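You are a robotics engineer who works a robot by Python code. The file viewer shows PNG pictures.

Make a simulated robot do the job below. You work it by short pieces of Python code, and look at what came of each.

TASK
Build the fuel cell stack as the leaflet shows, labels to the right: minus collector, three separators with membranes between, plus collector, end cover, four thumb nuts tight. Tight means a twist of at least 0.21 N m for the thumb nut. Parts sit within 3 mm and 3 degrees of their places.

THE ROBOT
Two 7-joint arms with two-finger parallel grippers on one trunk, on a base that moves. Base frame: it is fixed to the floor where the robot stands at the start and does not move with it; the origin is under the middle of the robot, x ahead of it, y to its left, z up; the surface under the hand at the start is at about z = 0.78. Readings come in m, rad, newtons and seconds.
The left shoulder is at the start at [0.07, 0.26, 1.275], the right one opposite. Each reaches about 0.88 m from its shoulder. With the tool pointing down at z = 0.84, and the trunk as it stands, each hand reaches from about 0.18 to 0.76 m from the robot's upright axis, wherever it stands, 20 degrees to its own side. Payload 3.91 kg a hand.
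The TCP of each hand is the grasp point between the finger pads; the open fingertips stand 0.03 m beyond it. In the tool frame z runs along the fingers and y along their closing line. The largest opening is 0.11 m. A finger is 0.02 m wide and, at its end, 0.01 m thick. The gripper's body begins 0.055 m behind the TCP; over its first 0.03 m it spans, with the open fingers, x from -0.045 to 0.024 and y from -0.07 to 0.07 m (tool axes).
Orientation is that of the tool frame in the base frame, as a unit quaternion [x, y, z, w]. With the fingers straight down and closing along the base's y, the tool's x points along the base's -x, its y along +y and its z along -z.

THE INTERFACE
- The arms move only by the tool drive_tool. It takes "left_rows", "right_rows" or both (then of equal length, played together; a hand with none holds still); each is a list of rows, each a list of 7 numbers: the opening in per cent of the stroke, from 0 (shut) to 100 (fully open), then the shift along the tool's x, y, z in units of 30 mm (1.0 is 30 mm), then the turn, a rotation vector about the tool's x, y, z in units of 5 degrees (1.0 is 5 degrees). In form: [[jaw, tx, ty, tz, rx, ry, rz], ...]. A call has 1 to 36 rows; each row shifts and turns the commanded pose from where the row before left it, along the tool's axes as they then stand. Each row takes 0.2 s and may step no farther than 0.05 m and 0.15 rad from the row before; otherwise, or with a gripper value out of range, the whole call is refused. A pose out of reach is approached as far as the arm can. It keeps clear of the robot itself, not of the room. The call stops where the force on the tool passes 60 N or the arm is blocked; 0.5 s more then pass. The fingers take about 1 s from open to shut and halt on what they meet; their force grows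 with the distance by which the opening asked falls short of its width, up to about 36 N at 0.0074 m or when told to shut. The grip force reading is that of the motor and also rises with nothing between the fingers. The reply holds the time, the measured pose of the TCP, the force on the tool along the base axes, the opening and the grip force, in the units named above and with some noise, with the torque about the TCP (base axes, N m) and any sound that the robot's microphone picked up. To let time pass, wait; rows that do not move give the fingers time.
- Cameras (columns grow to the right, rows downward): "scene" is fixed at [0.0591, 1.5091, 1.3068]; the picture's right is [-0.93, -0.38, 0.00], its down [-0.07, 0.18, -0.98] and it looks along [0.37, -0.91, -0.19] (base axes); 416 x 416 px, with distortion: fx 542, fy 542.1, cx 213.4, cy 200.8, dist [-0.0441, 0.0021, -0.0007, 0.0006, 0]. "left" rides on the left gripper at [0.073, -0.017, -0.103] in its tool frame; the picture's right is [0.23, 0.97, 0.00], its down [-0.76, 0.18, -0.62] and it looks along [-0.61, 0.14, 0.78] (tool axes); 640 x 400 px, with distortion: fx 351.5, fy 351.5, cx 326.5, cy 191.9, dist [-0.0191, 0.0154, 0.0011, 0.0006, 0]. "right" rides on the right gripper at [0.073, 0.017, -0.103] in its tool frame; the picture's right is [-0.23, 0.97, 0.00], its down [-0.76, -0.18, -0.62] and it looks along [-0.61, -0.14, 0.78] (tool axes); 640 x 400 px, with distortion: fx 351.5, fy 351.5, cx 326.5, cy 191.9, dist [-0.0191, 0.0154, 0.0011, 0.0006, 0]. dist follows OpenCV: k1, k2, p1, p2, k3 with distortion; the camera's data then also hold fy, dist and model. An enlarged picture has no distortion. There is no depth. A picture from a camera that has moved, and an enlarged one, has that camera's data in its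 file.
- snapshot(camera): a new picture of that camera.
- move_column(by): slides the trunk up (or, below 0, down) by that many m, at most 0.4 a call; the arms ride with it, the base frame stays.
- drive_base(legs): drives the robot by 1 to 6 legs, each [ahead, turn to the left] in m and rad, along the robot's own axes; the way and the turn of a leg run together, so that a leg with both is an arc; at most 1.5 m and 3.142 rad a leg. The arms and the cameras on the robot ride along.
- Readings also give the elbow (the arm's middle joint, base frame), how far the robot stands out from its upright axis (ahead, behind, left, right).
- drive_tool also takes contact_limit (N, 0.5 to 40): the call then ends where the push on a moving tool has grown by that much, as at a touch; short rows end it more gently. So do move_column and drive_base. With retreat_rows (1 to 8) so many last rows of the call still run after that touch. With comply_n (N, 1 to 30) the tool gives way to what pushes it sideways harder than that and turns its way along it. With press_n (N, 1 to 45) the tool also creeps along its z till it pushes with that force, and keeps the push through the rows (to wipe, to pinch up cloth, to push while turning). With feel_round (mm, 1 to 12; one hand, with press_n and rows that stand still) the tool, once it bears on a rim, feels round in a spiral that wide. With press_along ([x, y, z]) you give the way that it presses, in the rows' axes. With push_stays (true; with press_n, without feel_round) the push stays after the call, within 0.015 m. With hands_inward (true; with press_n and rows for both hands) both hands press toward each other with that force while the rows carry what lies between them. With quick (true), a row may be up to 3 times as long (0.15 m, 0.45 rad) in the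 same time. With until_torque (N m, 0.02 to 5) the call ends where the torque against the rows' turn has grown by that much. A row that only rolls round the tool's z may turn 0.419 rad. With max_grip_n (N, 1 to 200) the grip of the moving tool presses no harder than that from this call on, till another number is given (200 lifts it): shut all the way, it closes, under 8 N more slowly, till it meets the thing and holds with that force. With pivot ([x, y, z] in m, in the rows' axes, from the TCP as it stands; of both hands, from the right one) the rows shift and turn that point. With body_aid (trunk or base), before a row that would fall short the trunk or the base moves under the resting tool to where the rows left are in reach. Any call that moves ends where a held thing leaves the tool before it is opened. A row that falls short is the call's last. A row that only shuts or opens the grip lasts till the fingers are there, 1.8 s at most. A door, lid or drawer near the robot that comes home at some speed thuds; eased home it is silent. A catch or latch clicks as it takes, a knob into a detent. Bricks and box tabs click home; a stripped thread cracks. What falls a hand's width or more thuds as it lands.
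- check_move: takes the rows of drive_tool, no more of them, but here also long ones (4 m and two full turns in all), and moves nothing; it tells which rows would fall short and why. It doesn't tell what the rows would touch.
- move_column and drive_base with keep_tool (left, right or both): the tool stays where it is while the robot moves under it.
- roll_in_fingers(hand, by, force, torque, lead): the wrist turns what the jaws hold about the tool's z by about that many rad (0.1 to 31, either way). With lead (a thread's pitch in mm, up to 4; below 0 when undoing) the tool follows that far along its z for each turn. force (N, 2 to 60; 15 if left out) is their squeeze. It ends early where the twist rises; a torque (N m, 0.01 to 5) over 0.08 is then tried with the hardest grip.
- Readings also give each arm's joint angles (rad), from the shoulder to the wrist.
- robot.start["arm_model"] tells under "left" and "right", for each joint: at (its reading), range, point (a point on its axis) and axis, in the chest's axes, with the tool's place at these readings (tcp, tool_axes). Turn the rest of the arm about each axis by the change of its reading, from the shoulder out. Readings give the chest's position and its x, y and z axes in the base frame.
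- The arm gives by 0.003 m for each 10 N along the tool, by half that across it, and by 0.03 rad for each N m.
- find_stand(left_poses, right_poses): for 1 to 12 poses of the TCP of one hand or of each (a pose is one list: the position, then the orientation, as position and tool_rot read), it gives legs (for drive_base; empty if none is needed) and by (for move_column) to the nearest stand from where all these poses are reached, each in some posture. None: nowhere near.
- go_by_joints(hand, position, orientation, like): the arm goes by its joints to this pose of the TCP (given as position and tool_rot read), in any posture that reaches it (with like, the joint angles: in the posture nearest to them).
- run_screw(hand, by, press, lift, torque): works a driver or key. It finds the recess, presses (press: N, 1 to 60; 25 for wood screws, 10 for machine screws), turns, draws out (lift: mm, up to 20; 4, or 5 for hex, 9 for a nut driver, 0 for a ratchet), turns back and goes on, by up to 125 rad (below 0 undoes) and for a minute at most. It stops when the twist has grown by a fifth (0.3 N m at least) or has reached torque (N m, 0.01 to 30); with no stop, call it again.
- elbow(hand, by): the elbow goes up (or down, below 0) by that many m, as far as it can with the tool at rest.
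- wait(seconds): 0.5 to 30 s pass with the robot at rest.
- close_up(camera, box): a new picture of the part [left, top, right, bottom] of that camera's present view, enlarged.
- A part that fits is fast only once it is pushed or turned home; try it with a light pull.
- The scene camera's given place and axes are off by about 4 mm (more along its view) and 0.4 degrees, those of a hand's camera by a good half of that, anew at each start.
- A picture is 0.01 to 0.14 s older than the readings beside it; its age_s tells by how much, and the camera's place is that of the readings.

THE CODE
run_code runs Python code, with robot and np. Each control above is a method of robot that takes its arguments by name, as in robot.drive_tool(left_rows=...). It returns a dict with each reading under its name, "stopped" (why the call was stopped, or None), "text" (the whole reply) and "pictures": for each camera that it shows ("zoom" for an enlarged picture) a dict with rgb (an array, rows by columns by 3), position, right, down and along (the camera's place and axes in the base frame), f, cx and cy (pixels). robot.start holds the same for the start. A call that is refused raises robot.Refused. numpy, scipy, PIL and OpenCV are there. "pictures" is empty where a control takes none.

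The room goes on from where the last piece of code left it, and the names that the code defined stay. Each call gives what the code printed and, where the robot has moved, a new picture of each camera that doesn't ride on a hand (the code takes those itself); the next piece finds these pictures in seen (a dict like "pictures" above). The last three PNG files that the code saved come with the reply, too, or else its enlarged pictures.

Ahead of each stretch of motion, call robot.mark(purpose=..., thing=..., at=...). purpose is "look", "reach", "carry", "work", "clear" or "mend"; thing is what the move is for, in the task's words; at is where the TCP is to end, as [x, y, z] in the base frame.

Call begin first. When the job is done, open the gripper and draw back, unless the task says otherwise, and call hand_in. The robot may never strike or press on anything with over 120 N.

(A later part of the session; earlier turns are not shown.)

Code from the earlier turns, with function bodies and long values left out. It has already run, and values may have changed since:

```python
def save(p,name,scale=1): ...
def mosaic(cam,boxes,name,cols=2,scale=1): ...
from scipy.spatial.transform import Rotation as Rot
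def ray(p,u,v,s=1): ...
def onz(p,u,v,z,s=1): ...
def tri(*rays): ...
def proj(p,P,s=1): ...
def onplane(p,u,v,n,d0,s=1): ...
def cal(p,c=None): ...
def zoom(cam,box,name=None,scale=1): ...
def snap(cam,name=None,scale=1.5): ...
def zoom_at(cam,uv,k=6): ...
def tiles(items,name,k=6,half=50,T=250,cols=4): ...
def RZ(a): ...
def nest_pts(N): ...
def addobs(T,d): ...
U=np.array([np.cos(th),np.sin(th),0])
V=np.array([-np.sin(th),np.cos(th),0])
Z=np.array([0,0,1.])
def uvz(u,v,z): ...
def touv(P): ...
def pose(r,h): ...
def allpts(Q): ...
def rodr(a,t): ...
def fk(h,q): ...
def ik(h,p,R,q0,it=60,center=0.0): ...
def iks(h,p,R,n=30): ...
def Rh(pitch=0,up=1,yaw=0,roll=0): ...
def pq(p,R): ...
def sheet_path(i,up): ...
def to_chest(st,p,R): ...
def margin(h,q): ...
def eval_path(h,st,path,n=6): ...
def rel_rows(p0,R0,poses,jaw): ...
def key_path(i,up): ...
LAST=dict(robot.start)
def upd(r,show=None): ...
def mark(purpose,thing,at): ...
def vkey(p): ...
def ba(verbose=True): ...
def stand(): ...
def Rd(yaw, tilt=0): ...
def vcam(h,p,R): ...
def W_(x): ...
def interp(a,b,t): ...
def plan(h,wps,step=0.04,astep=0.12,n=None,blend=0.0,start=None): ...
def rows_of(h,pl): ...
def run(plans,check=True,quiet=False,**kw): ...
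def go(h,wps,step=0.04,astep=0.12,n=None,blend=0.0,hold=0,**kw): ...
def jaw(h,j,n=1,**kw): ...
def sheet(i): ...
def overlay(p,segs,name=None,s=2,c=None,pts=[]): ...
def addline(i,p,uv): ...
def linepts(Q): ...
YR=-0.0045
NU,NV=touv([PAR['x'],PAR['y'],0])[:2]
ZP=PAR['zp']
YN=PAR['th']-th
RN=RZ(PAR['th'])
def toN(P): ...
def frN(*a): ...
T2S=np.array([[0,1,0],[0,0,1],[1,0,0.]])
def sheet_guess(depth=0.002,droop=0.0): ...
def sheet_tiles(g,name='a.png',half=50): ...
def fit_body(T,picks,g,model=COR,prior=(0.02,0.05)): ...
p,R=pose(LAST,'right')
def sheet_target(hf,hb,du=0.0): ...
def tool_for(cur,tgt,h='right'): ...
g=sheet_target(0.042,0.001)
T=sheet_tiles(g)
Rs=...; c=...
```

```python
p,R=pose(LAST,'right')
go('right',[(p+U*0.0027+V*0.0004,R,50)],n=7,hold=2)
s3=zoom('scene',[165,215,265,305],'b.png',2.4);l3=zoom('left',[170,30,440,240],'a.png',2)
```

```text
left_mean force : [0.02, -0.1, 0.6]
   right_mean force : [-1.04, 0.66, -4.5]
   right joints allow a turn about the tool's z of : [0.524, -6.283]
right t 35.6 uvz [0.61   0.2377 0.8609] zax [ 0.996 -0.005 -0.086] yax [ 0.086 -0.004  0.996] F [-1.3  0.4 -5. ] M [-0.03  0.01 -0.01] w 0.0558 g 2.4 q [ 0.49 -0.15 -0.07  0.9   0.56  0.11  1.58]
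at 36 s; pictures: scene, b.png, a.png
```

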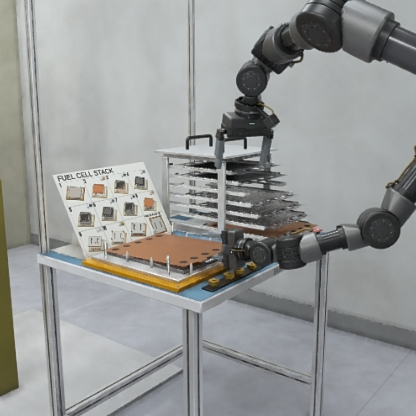

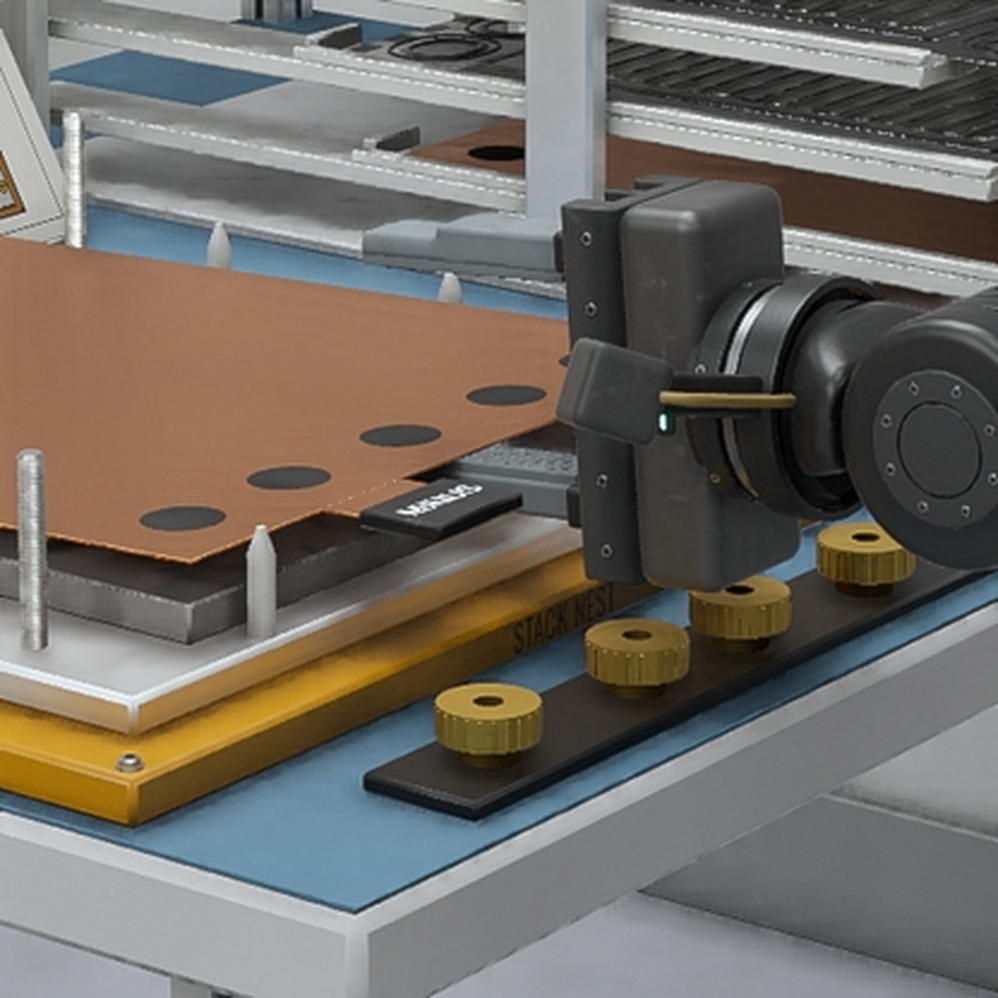

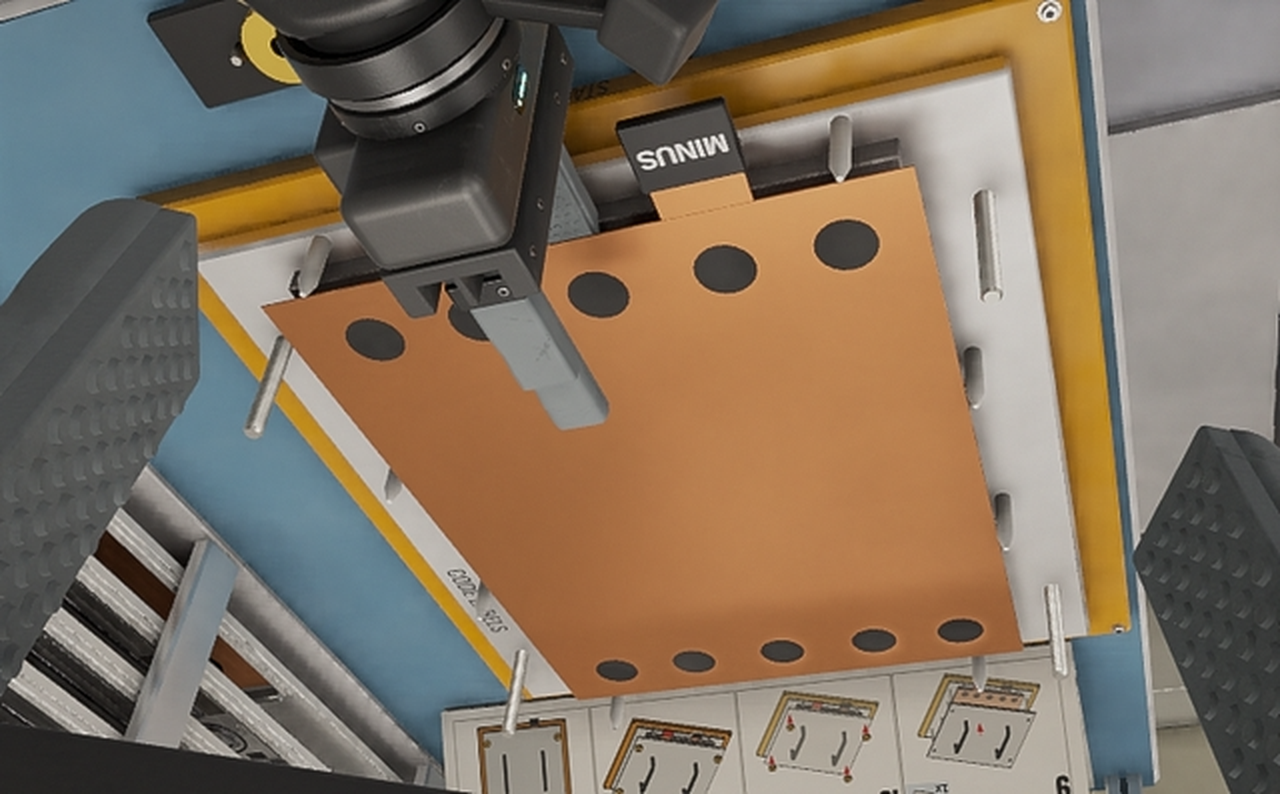

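```python
p,R=pose(LAST,'right')
mark('clear','minus collector',p-U*0.042)
go('right',[(p-U*0.003-Z*0.0018,R),(p-U*0.042-Z*0.001,R)],step=0.009)
s3=zoom('scene',[85,190,285,330],'b.png',2.4);l3=zoom('left',[170,30,440,240],'c.png',2)
g=sheet_target(0.0007,0.0007);T=sheet_tiles(g)
```

```text
right joints allow a turn about the tool's z of : [0.0, -6.283]
right t 38.1 uvz [0.5686 0.239  0.8591] zax [ 0.996 -0.007 -0.088] yax [ 0.088 -0.004  0.996] F [-0.8  0.4  0.3] M [ 0.02 -0.03  0.01] w 0.0553 g 0.0 q [ 0.37 -0.16 -0.14  1.08  0.61  0.05  1.55]
at 38 s; pictures: scene, b.png, c.png, a.png
```

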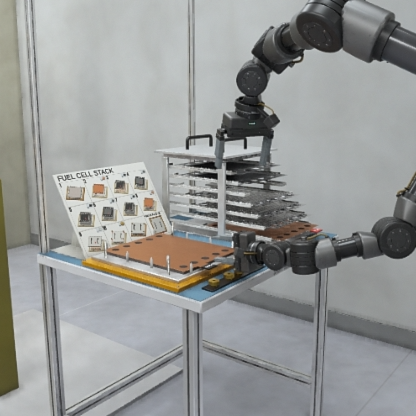

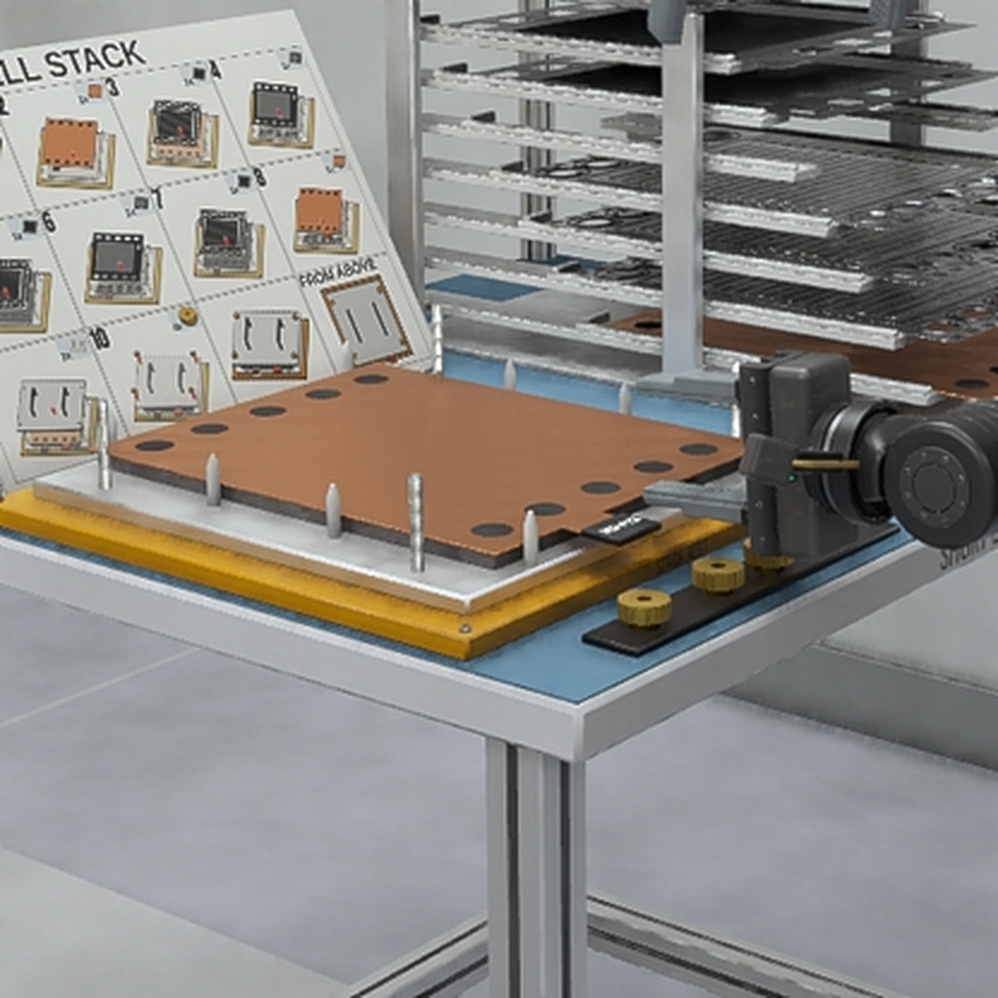

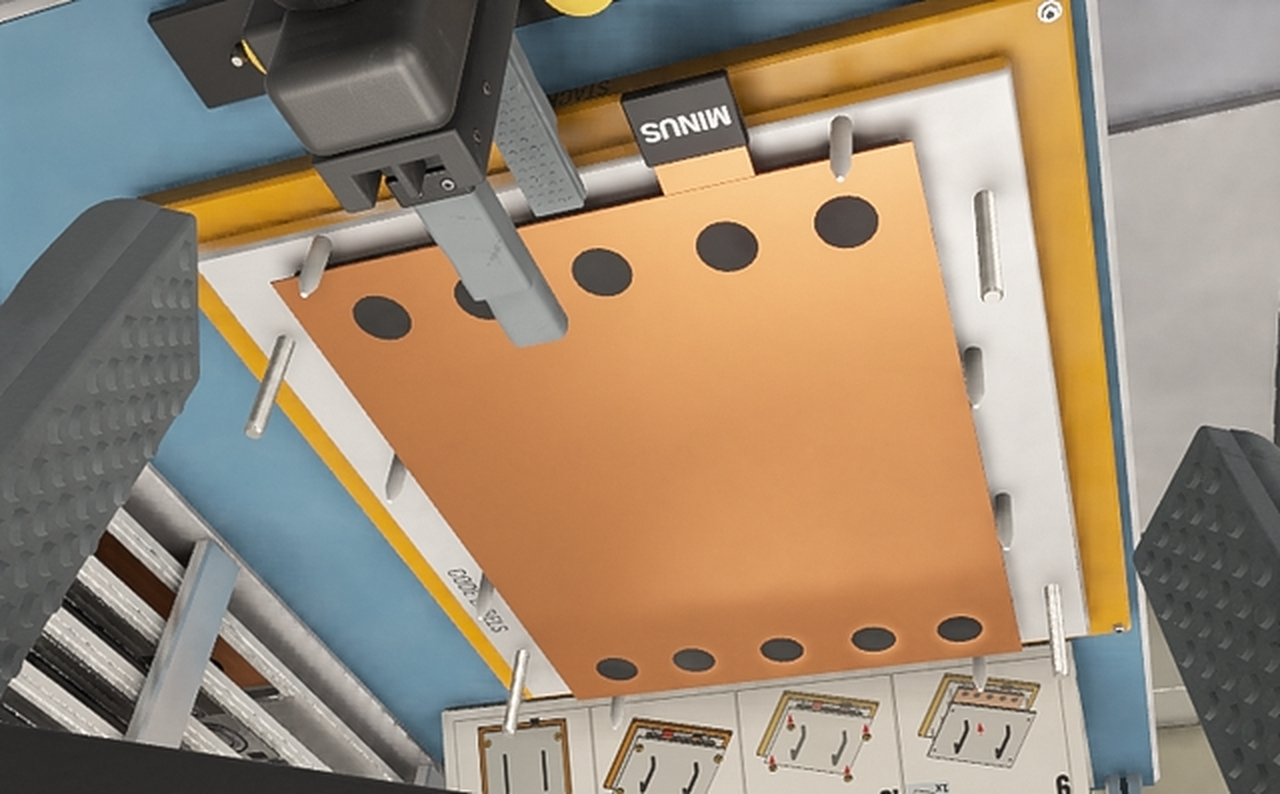

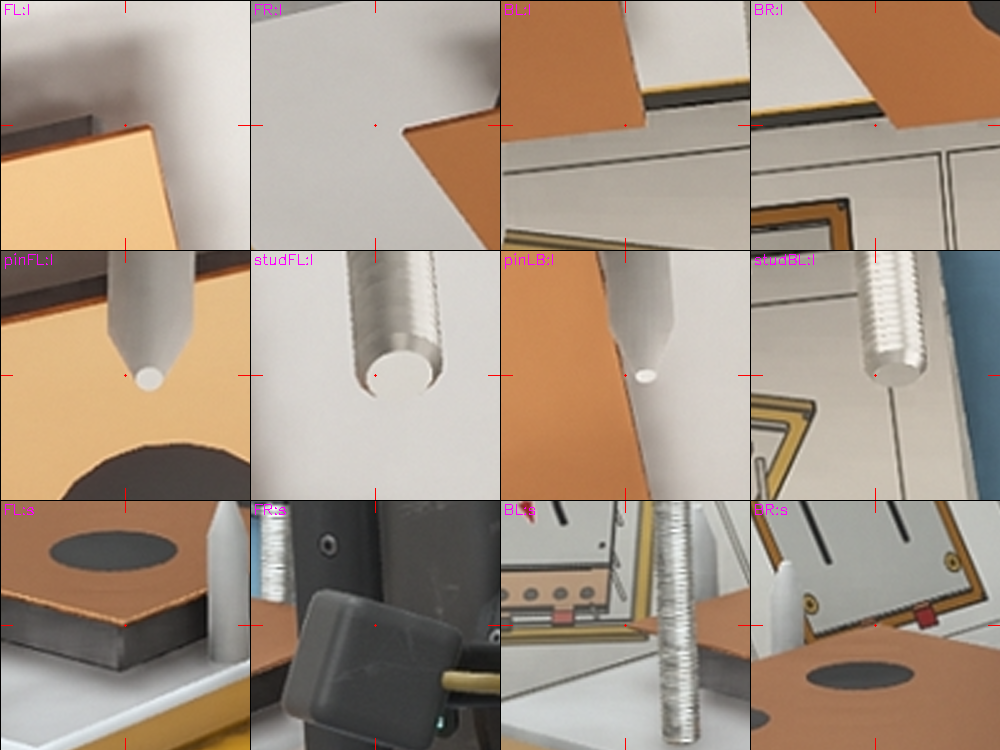

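```python
c,Rs=fit_body(T,{'FL:l':(152,126),'FR:l':(403,133),'BL:l':(646,126),'BR:l':(898,129),'pinFL:l':(149,378),'studFL:l':(399,375),'pinLB:l':(646,376),'studBL:l':(895,374),'FL:s':(124,624),'BL:s':(626,624),'BR:s':(877,623)},g)
def fetch(i,name,depth=0.002,dv=0.0):
    u0,v0,z0=sheet(i);z0+=0.0008;v0+=dv;Rg=Rh(yaw=YR)
    mark('reach',name,uvz(u0+depth,v0,z0))
    ua=u0-0.085
    go('right',[(uvz(min(0.555,ua+0.03),0.20,max(0.90,0.5*(z0+0.87))),Rh(0.04),35),(uvz(ua,-0.02,z0),Rg,20),(uvz(ua,v0,z0),Rg,20),(uvz(u0+depth,v0,z0),Rg,20)],step=0.04,blend=0.04)
    jaw('right',0)
    mark('carry',name,uvz(NU-0.168,NV,ZP+0.042))
    go('right',[(uvz(u0+depth-0.02,v0,z0+0.010),Rh(-0.006,yaw=YR),0)],n=3,hold=2)
    zoom('right',[230,20,530,260],'a.png',1.5);zoom('scene',[165,140,325,250],'b.png',2.4);
fetch(3,'first separator')
```

```text
centre mm [-0.3  0.2  1.2] roll,pitch,yaw [-0.0017  0.0003 -0.0011]
{'FL': [-170.2, 135.4, 1.0], 'FR': [-170.5, -134.6, 1.5], 'BL': [169.8, 135.1, 0.9], 'BR': [169.5, -134.9, 1.4]}
   right joints allow a turn about the tool's z of : [2.967, -6.283]
right t 41.9 uvz [ 0.6404 -0.2212  0.9255] zax [1. 0. 0.] yax [-0.     0.002  1.   ] F [0.6 0.4 0. ] M [-0.04  0.02  0.03] w 0.0221 g 0.0 q [0.12 0.62 0.22 1.16 0.06 0.08 2.15]
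   left_mean force : [-0.24, -0.05, -0.48]
   right_mean force : [0.24, -0.09, 0.21]
   right joints allow a turn about the tool's z of : [2.967, -6.283]
right t 42.6 uvz [ 0.6402 -0.2196  0.9236] zax [ 1.    -0.001 -0.001] yax [ 0.001 -0.001  1.   ] F [-0.3 -0.5 -0.3] M [0.01 0.   0.01] w 0.002 g 36.5 q [0.12 0.62 0.22 1.16 0.06 0.08 2.15]
   left_mean force : [-0.2, -0.09, 0.13]
   right_mean force : [-0.02, -0.27, -1.02]
   right joints allow a turn about the tool's z of : [2.793, -6.109]
right t 44.0 uvz [ 0.6189 -0.2255  0.9329] zax [ 1.    -0.01   0.003] yax [-0.002  0.004  1.   ] F [ 0.3 -1.2 -1.5] M [0.   0.23 0.01] w 0.002 g 35.8 q [0.04 0.62 0.26 1.28 0.07 0.03 2.16]
at 44 s; pictures: scene, a.png, b.png
```

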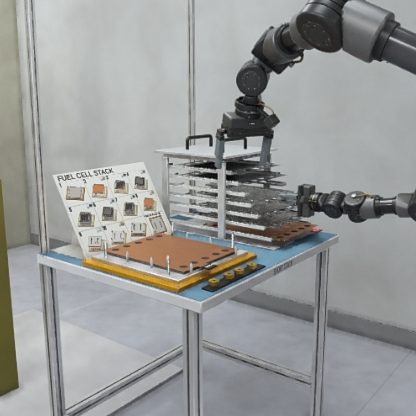

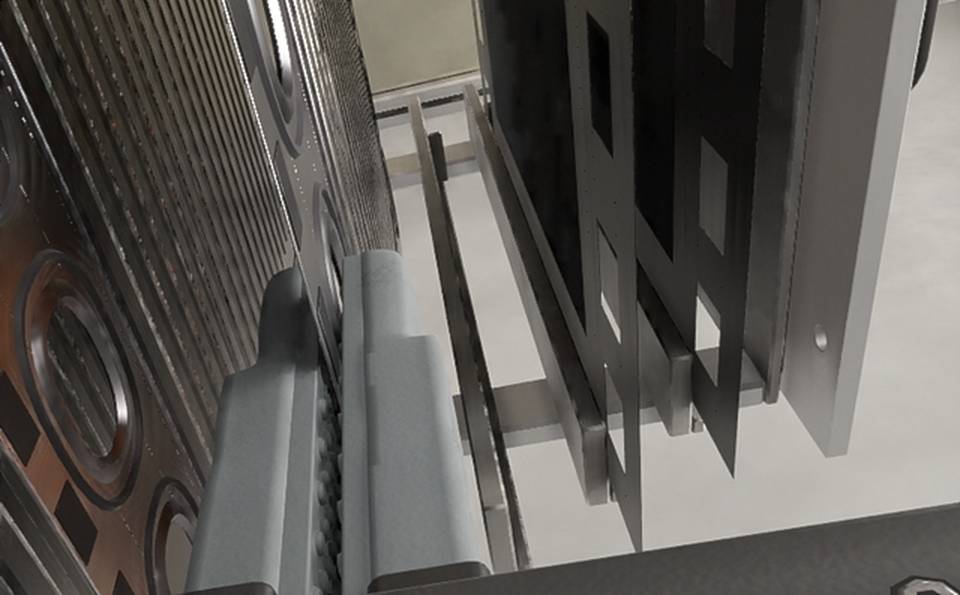

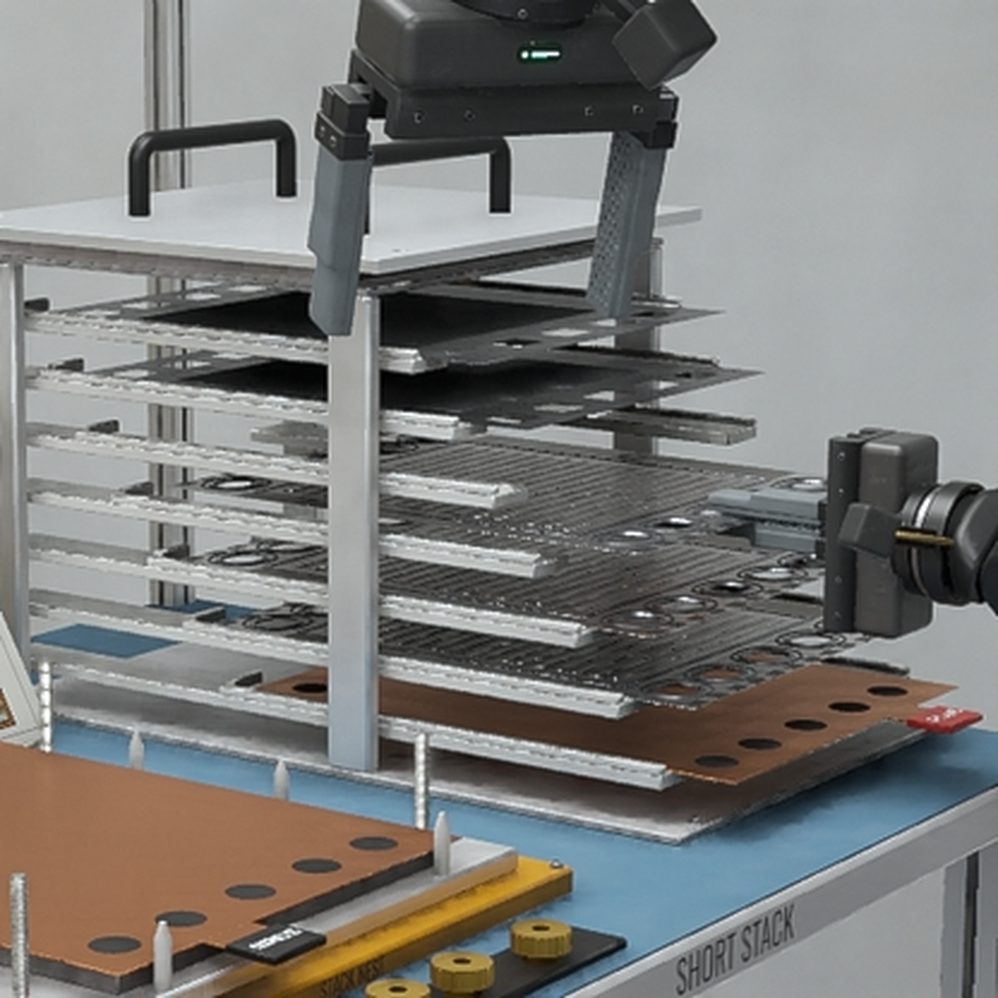

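```python
def carry(i,sag=-0.003,depth=0.004,step=0.036,top=0.0):
    u0,v0,z0=sheet(i);p,R=pose(LAST,'right');v0=p@V;z1=z0+0.011;ub=u0+depth-0.337
    W=[(uvz(ub,v0,z1),Rh(sag,yaw=YR))]
    if z1<0.89: W+=[(uvz(ub+0.015,v0+0.09,0.895),Rh(sag,yaw=YR))]
    zc=max(z1-0.005,0.91);uc=max(ub+0.015,0.28)
    W+=[(uvz(uc,0.09,zc),Rh(sag,yaw=YR)),(uvz(0.51,NV,min(zc,0.93)),Rh(sag+0.02,yaw=YN)),(uvz(NU-0.17+depth,NV,0.888+top),Rh(sag+0.08,yaw=YN))]
    go('right',W,step=step,blend=0.06 if z1>=0.89 else 0.03)
    global g,T
    g=sheet_guess(depth,-sag);T=sheet_tiles(g);zoom('left',[170,30,440,240],'b.png',2)
carry(3)
```

```text
right joints allow a turn about the tool's z of : [0.524, -6.283]
right t 50.7 uvz [0.6055 0.2355 0.8928] zax [ 0.998 -0.001 -0.07 ] yax [ 0.07  -0.002  0.998] F [-0.7 -0.5 -1.7] M [-0.    0.28  0.  ] w 0.002 g 35.0 q [ 0.45 -0.13 -0.14  1.05  0.6  -0.    1.56]
at 51 s; pictures: scene, a.png, b.png
```

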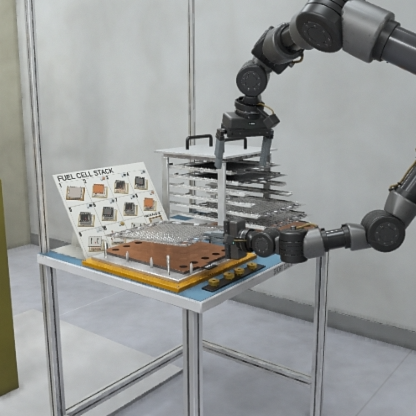

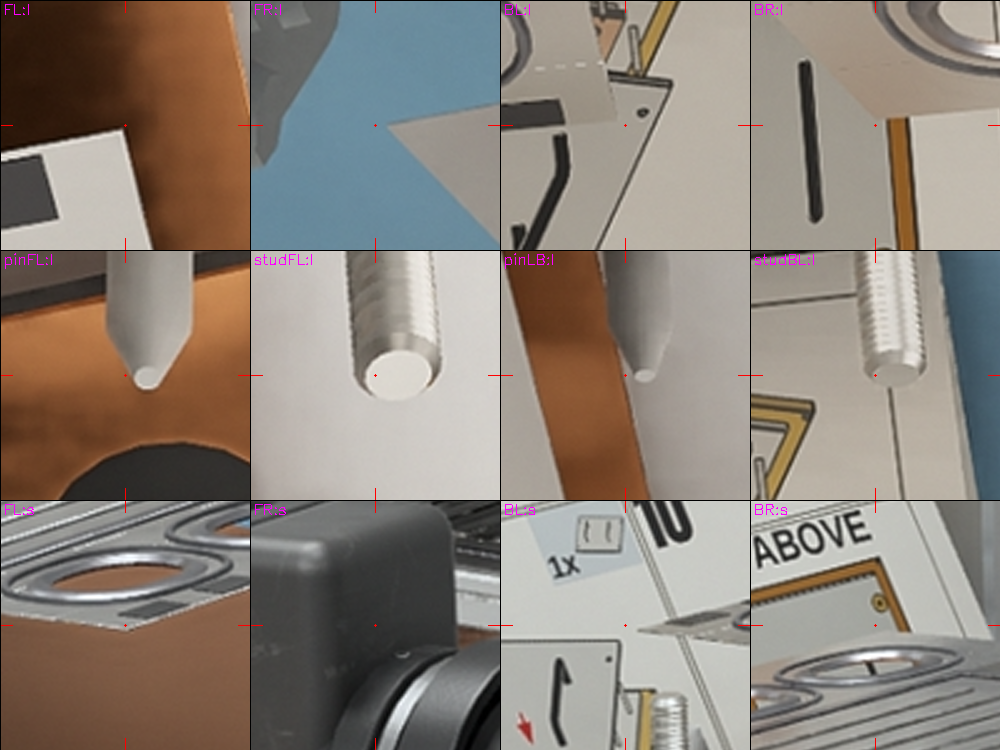

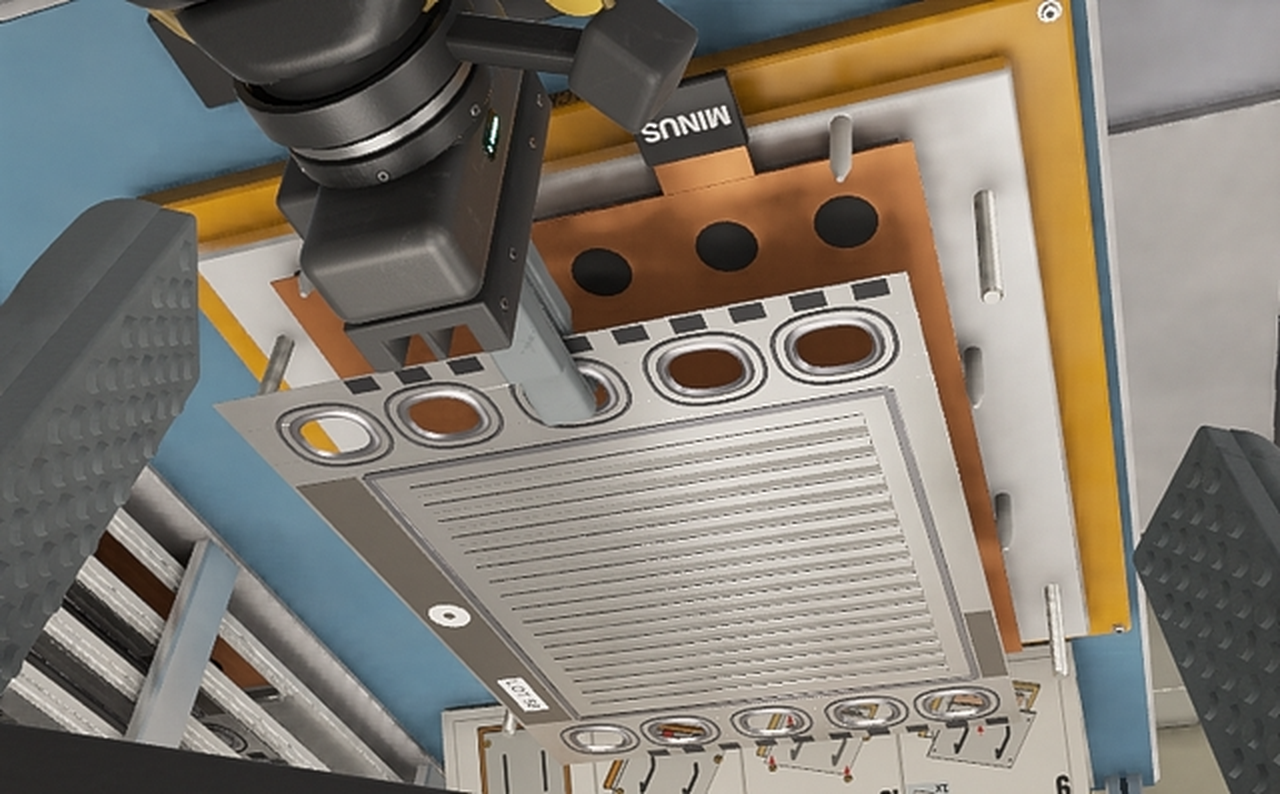

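```python
c,Rs=fit_body(T,{'FL:l':(122,129),'FR:l':(387,125),'BL:l':(619,120),'BR:l':(876,120),'pinFL:l':(147,377),'studFL:l':(398,375),'pinLB:l':(645,376),'studBL:l':(894,374),'FL:s':(127,628),'BL:s':(637,629),'BR:s':(888,632)},g)
def lower(c,Rs,stack,t):
    global g,T
    p,R=pose(LAST,'right');print('front mid in tool',R.T@(c+Rs@[-0.17,0,0]-p)*1000,Rot.from_matrix(R.T@Rs@T2S.T).as_rotvec())
    g=sheet_target(0.042+stack*0.5,stack+t/2+0.0005)
    go('right',[tool_for((c,Rs),sheet_target(0.063,0.028)),tool_for((c,Rs),g)],step=0.010,astep=0.02,blend=0.005)
    T=sheet_tiles(g)
lower(c,Rs,0.001,0.002)
```

```text
centre mm [-3.3 -2.7 60.4] roll,pitch,yaw [ 0.0031  0.0747 -0.0023]
{'FL': [-172.4, 132.7, 73.5], 'FR': [-173.1, -137.3, 72.6], 'BL': [166.6, 131.9, 48.1], 'BR': [165.9, -138.1, 47.3]}
front mid in tool [-2.1331 -1.3985 -3.4939] [ 0.0048 -0.005   0.0013]
   right joints allow a turn about the tool's z of : [0.698, -6.283]
right t 52.4 uvz [0.6086 0.2377 0.8602] zax [ 0.994  0.005 -0.112] yax [ 0.112 -0.001  0.994] F [-0.1 -0.1 -1. ] M [-0.03  0.16  0.01] w 0.002 g 36.4 q [ 0.48 -0.13 -0.11  0.92  0.57  0.05  1.6 ]
at 52 s; pictures: scene, a.png
```

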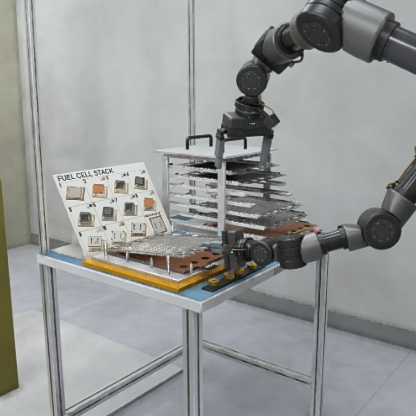

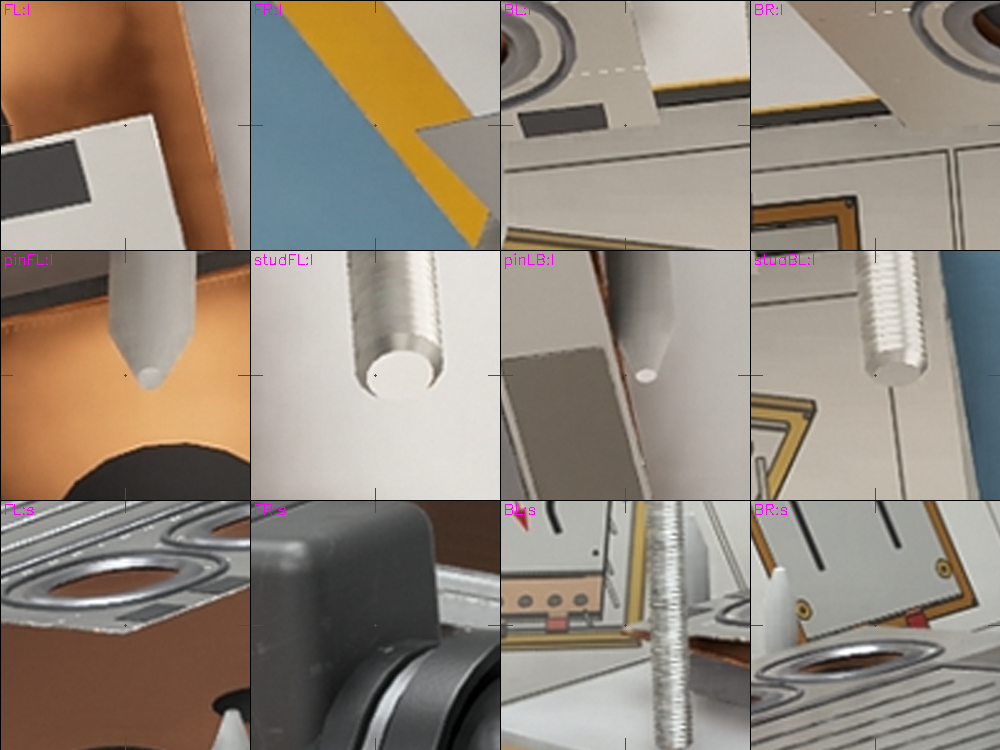

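```python
c,Rs=fit_body(T,{'FL:l':(152,115),'FR:l':(415,131),'BL:l':(661,125),'BR:l':(908,134),'pinFL:l':(150,378),'studFL:l':(399,375),'pinLB:l':(646,375),'studBL:l':(896,374),'FL:s':(133,631),'BL:s':(623,627),'BR:s':(878,627)},g)
def letdown(c,Rs,stack,t,ph=0.09,gap=0.001,hT=0.042,du=0.0):
    p,R=pose(LAST,'right');F=c+Rs@[-0.17,0,0];e=R.T@(F-p)
    bias=R[:,1]*e[1]                      # true TCP minus reading
    dep=0.028-e[2]                        # fingertip beyond the edge
    he=stack+gap+0.010+dep*np.sin(ph)     # underside of the edge
    yaw=np.arctan2(R[:,2]@V,R[:,2]@U);Rt=Rh(ph,yaw=yaw)
    w=2*(hT-he);pt=frN(-0.17+du,0,he)-Rt@[e[0],-w/2,e[2]]-bias
    print('edge height',he,'w',w,'move',touv(pt-p)*1000)
    go('right',[(pt,Rt,w/0.11*100)],n=6,hold=2)
    zoom('scene',[170,225,250,295],'b.png',2.4)
def slideout(name,d=0.04):
    global g,T
    p,R=pose(LAST,'right');mark('clear',name,p-U*d)
    go('right',[(p-U*d,R)],step=0.011)
    zoom('scene',[85,190,285,330],'b.png',2.4);zoom('left',[170,30,440,240],'c.png',2)
letdown(c,Rs,0.001,0.002,ph=0.10)
```

```text
res studBL:l [0.5086 0.2723]
res FL:s [-0.8114 -0.1729]
res BR:s [-1.4748 -0.2967]
centre mm [-2.   1.  22.3] roll,pitch,yaw [0.0005 0.1152 0.003 ]
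{'FL': [-171.3, 135.5, 41.9], 'FR': [-170.5, -134.5, 41.8], 'BL': [166.5, 136.5, 2.8], 'BR': [167.3, -133.5, 2.7]}
edge height 0.01527772770782836 w 0.053444544584343286 move [ 3.5523 -0.4941  0.0906]
   left_mean force : [-0.2, -0.07, 0.68]
   right_mean force : [-0.42, -1.21, 3.07]
   right joints allow a turn about the tool's z of : [0.698, -6.283]
right t 54.1 uvz [0.6129 0.2368 0.8612] zax [ 0.994  0.005 -0.106] yax [0.106 0.001 0.994] F [-1.3 -1.3  3.1] M [-0.05 -0.    0.02] w 0.0535 g 0.0 q [ 0.5  -0.13 -0.11  0.91  0.56  0.06  1.6 ]
at 54 s; pictures: scene, b.png
```

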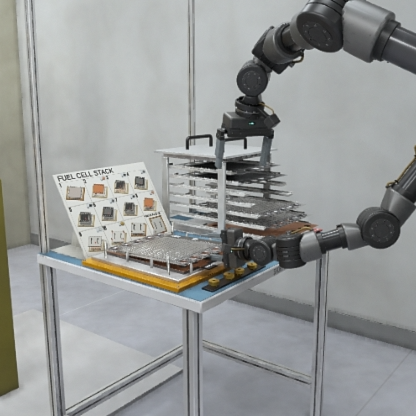

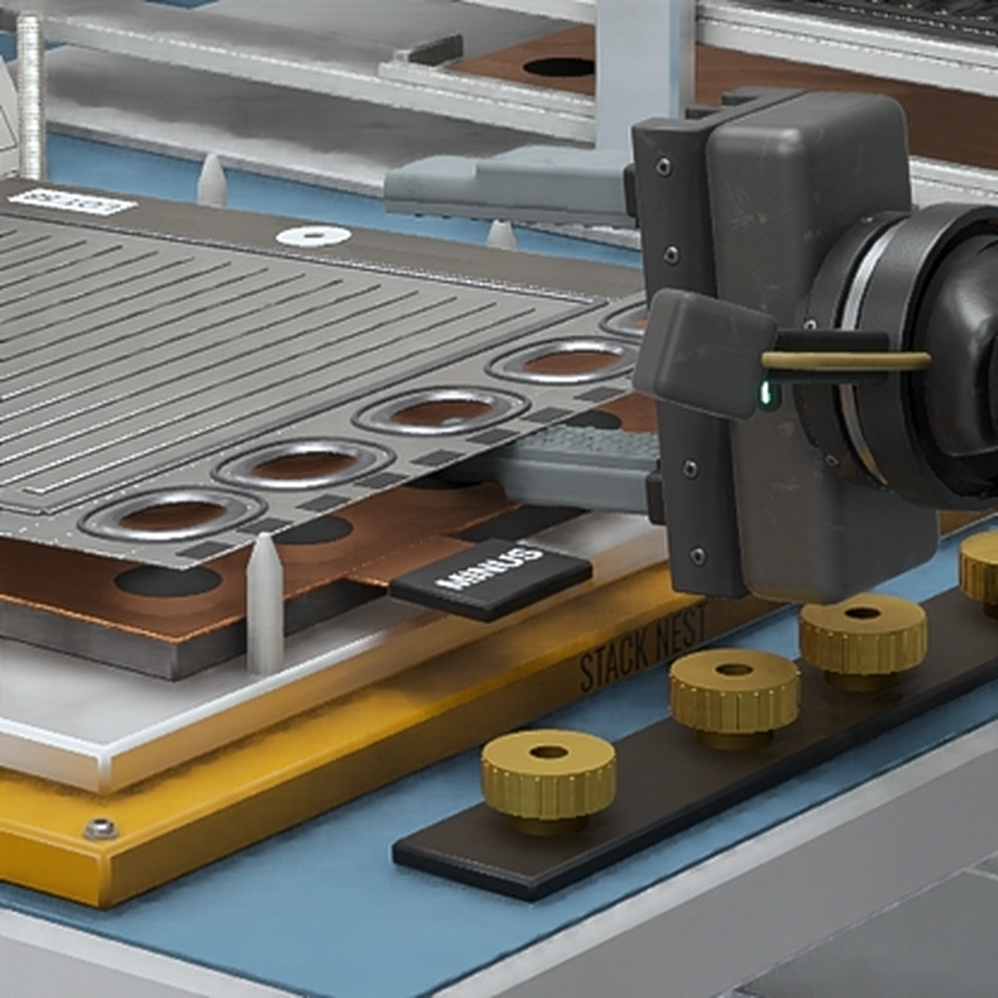

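```python
slideout('first separator')
g=sheet_target(0.002,0.002);T=sheet_tiles(g)
```

```text
right joints allow a turn about the tool's z of : [0.175, -6.283]
right t 56.2 uvz [0.5732 0.2362 0.859 ] zax [ 0.995  0.007 -0.103] yax [0.103 0.003 0.995] F [-0.   0.9  0.3] M [ 0.02  0.04 -0.01] w 0.0539 g 0.2 q [ 0.38 -0.14 -0.17  1.08  0.62  0.    1.57]
at 56 s; pictures: scene, b.png, c.png, a.png
```

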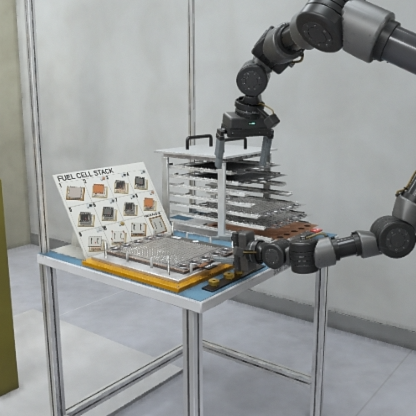

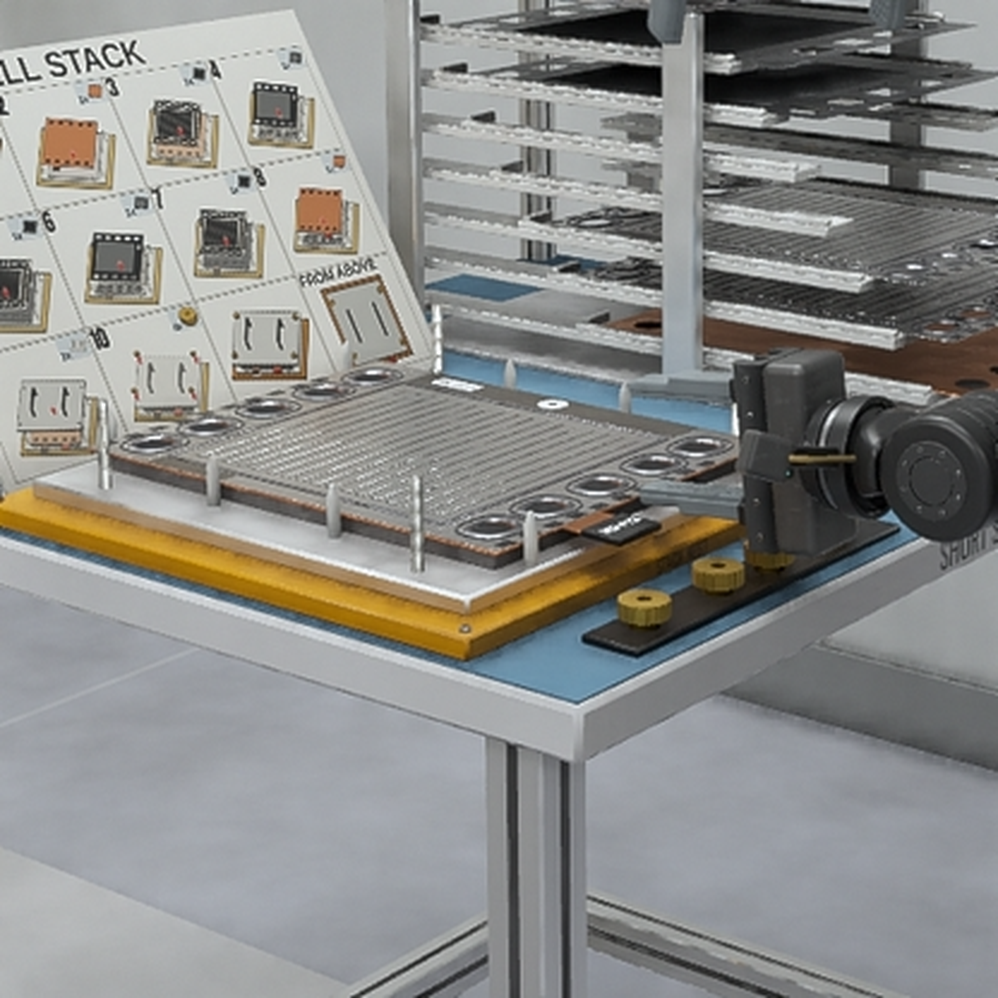

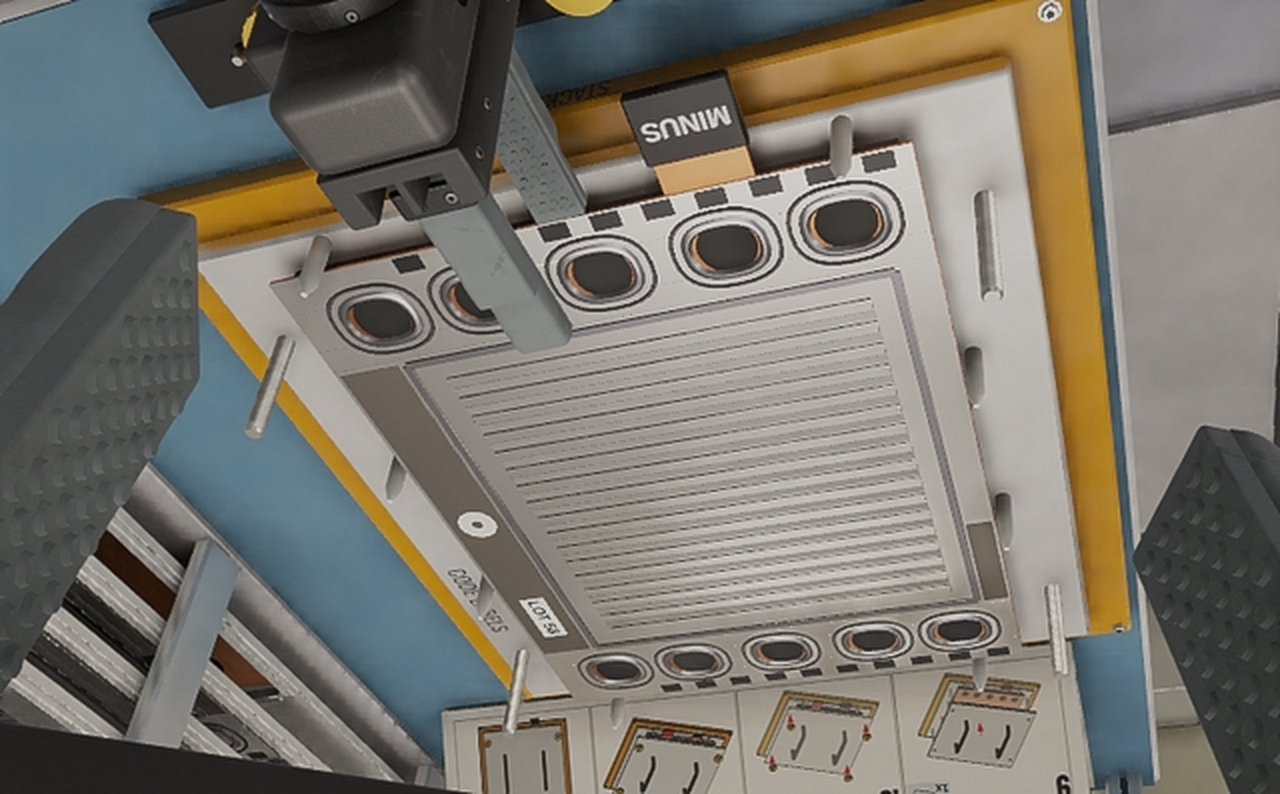

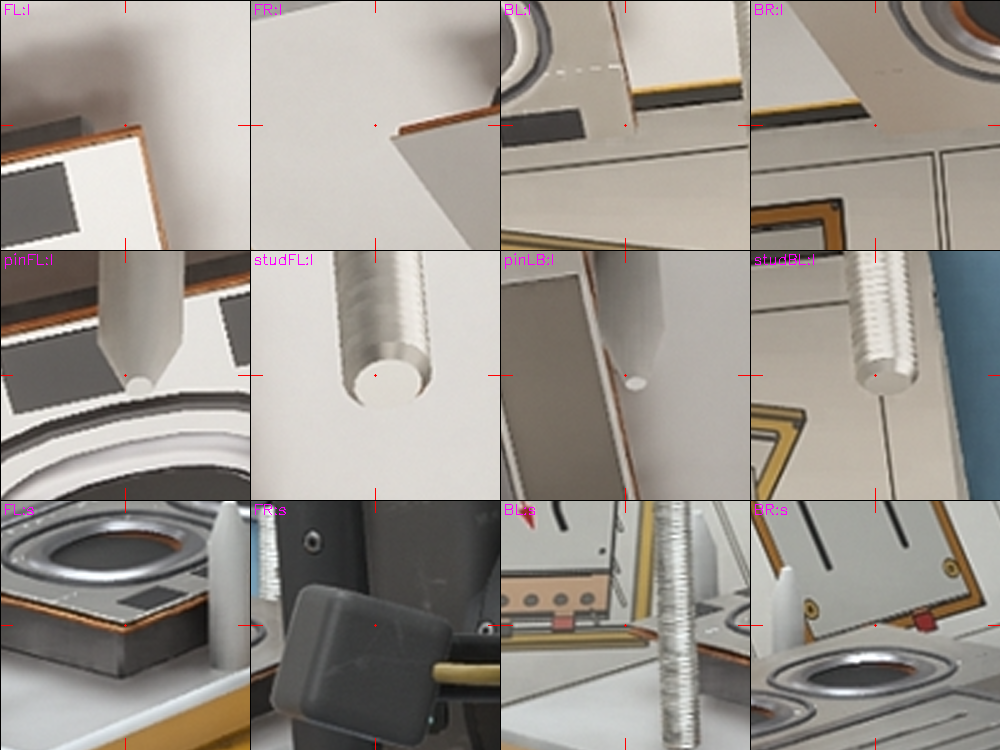

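```python
fetch(5,'first membrane',depth=-0.012)
```

```text
right joints allow a turn about the tool's z of : [4.014, -6.283]
right t 60.0 uvz [ 0.6772 -0.2277  0.9952] zax [ 1.    -0.007  0.003] yax [-0.003  0.001  1.   ] F [0.1 0.1 0.4] M [-0.02 -0.01  0.  ] w 0.0215 g 0.0 q [ 0.23  0.69  0.24  1.19 -0.03 -0.05  2.16]
   left_mean force : [-0.09, 0.15, -0.1]
   right_mean force : [-0.01, 0.07, 0.19]
   right joints allow a turn about the tool's z of : [4.014, -6.283]
right t 60.8 uvz [ 0.6768 -0.2253  0.9942] zax [ 1.    -0.007  0.001] yax [-0.001  0.003  1.   ] F [-0.2 -0.7  0.6] M [-0.01 -0.02 -0.04] w 0.0001 g 33.9 q [ 0.22  0.69  0.24  1.2  -0.03 -0.05  2.16]
   left_mean force : [0.18, -0.2, 0.1]
   right_mean force : [0.22, -0.01, -0.13]
   right joints allow a turn about the tool's z of : [4.363, -6.109]
right t 62.2 uvz [ 0.6629 -0.2282  1.0041] zax [ 1.    -0.007  0.003] yax [-0.003 -0.003  1.   ] F [ 0.1 -0.2  0.6] M [0.02 0.05 0.  ] w 0.0001 g 34.3 q [ 0.16  0.7   0.27  1.29 -0.04 -0.1   2.18]
at 62 s; pictures: scene, a.png, b.png
```

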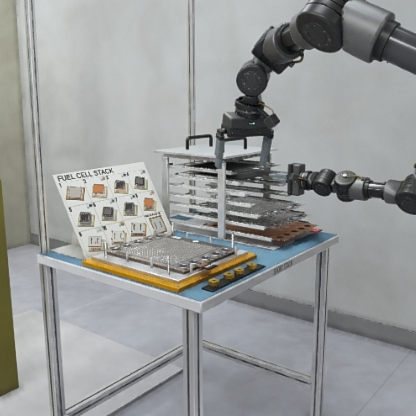

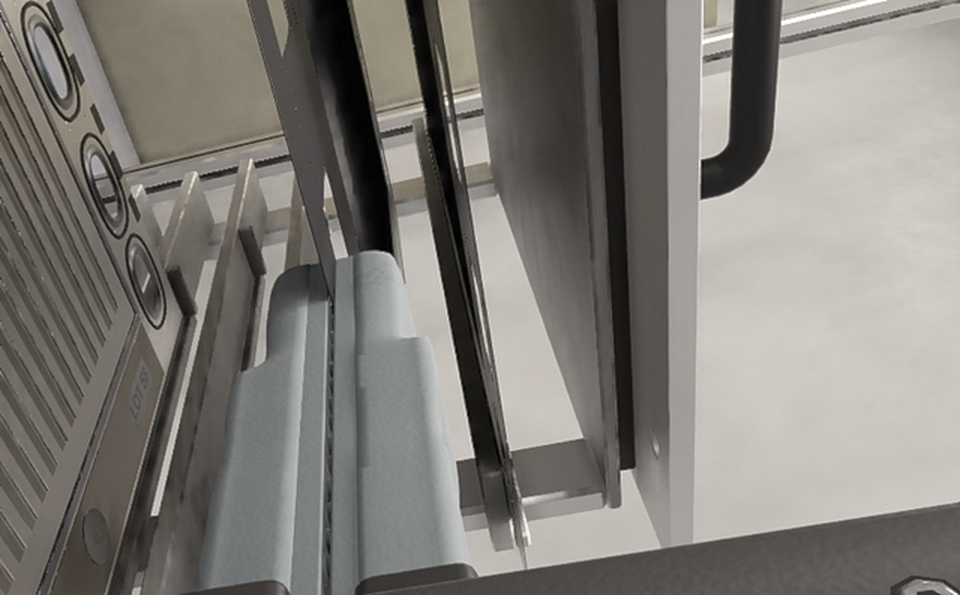

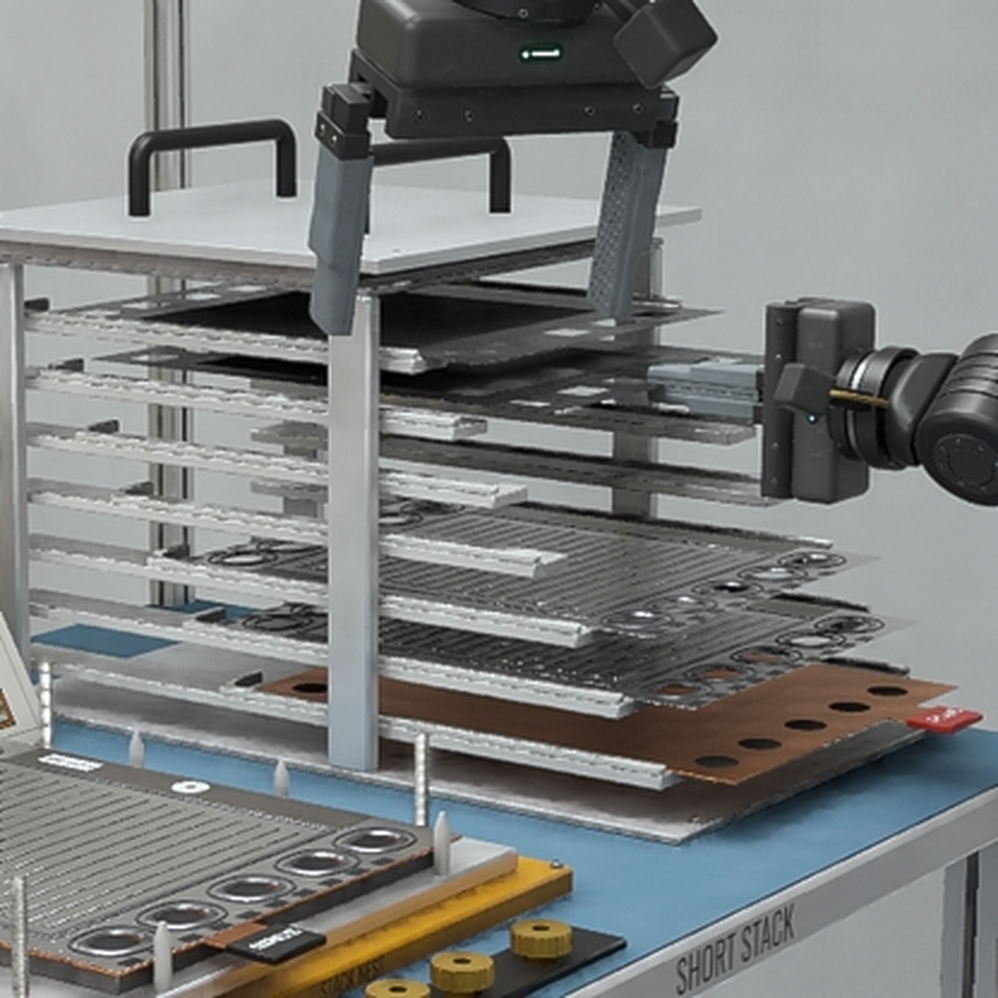

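```python
carry(5,sag=-0.002,depth=-0.012)
```

```text
right joints allow a turn about the tool's z of : [0.349, -6.283]
right t 68.7 uvz [0.5902 0.2362 0.8874] zax [ 0.997 -0.002 -0.073] yax [ 0.073 -0.001  0.997] F [ 0.1  0.  -0.6] M [-0.05  0.07 -0.02] w 0.0001 g 34.1 q [ 0.42 -0.13 -0.16  1.1   0.62 -0.01  1.55]
at 69 s; pictures: scene, a.png, b.png
```

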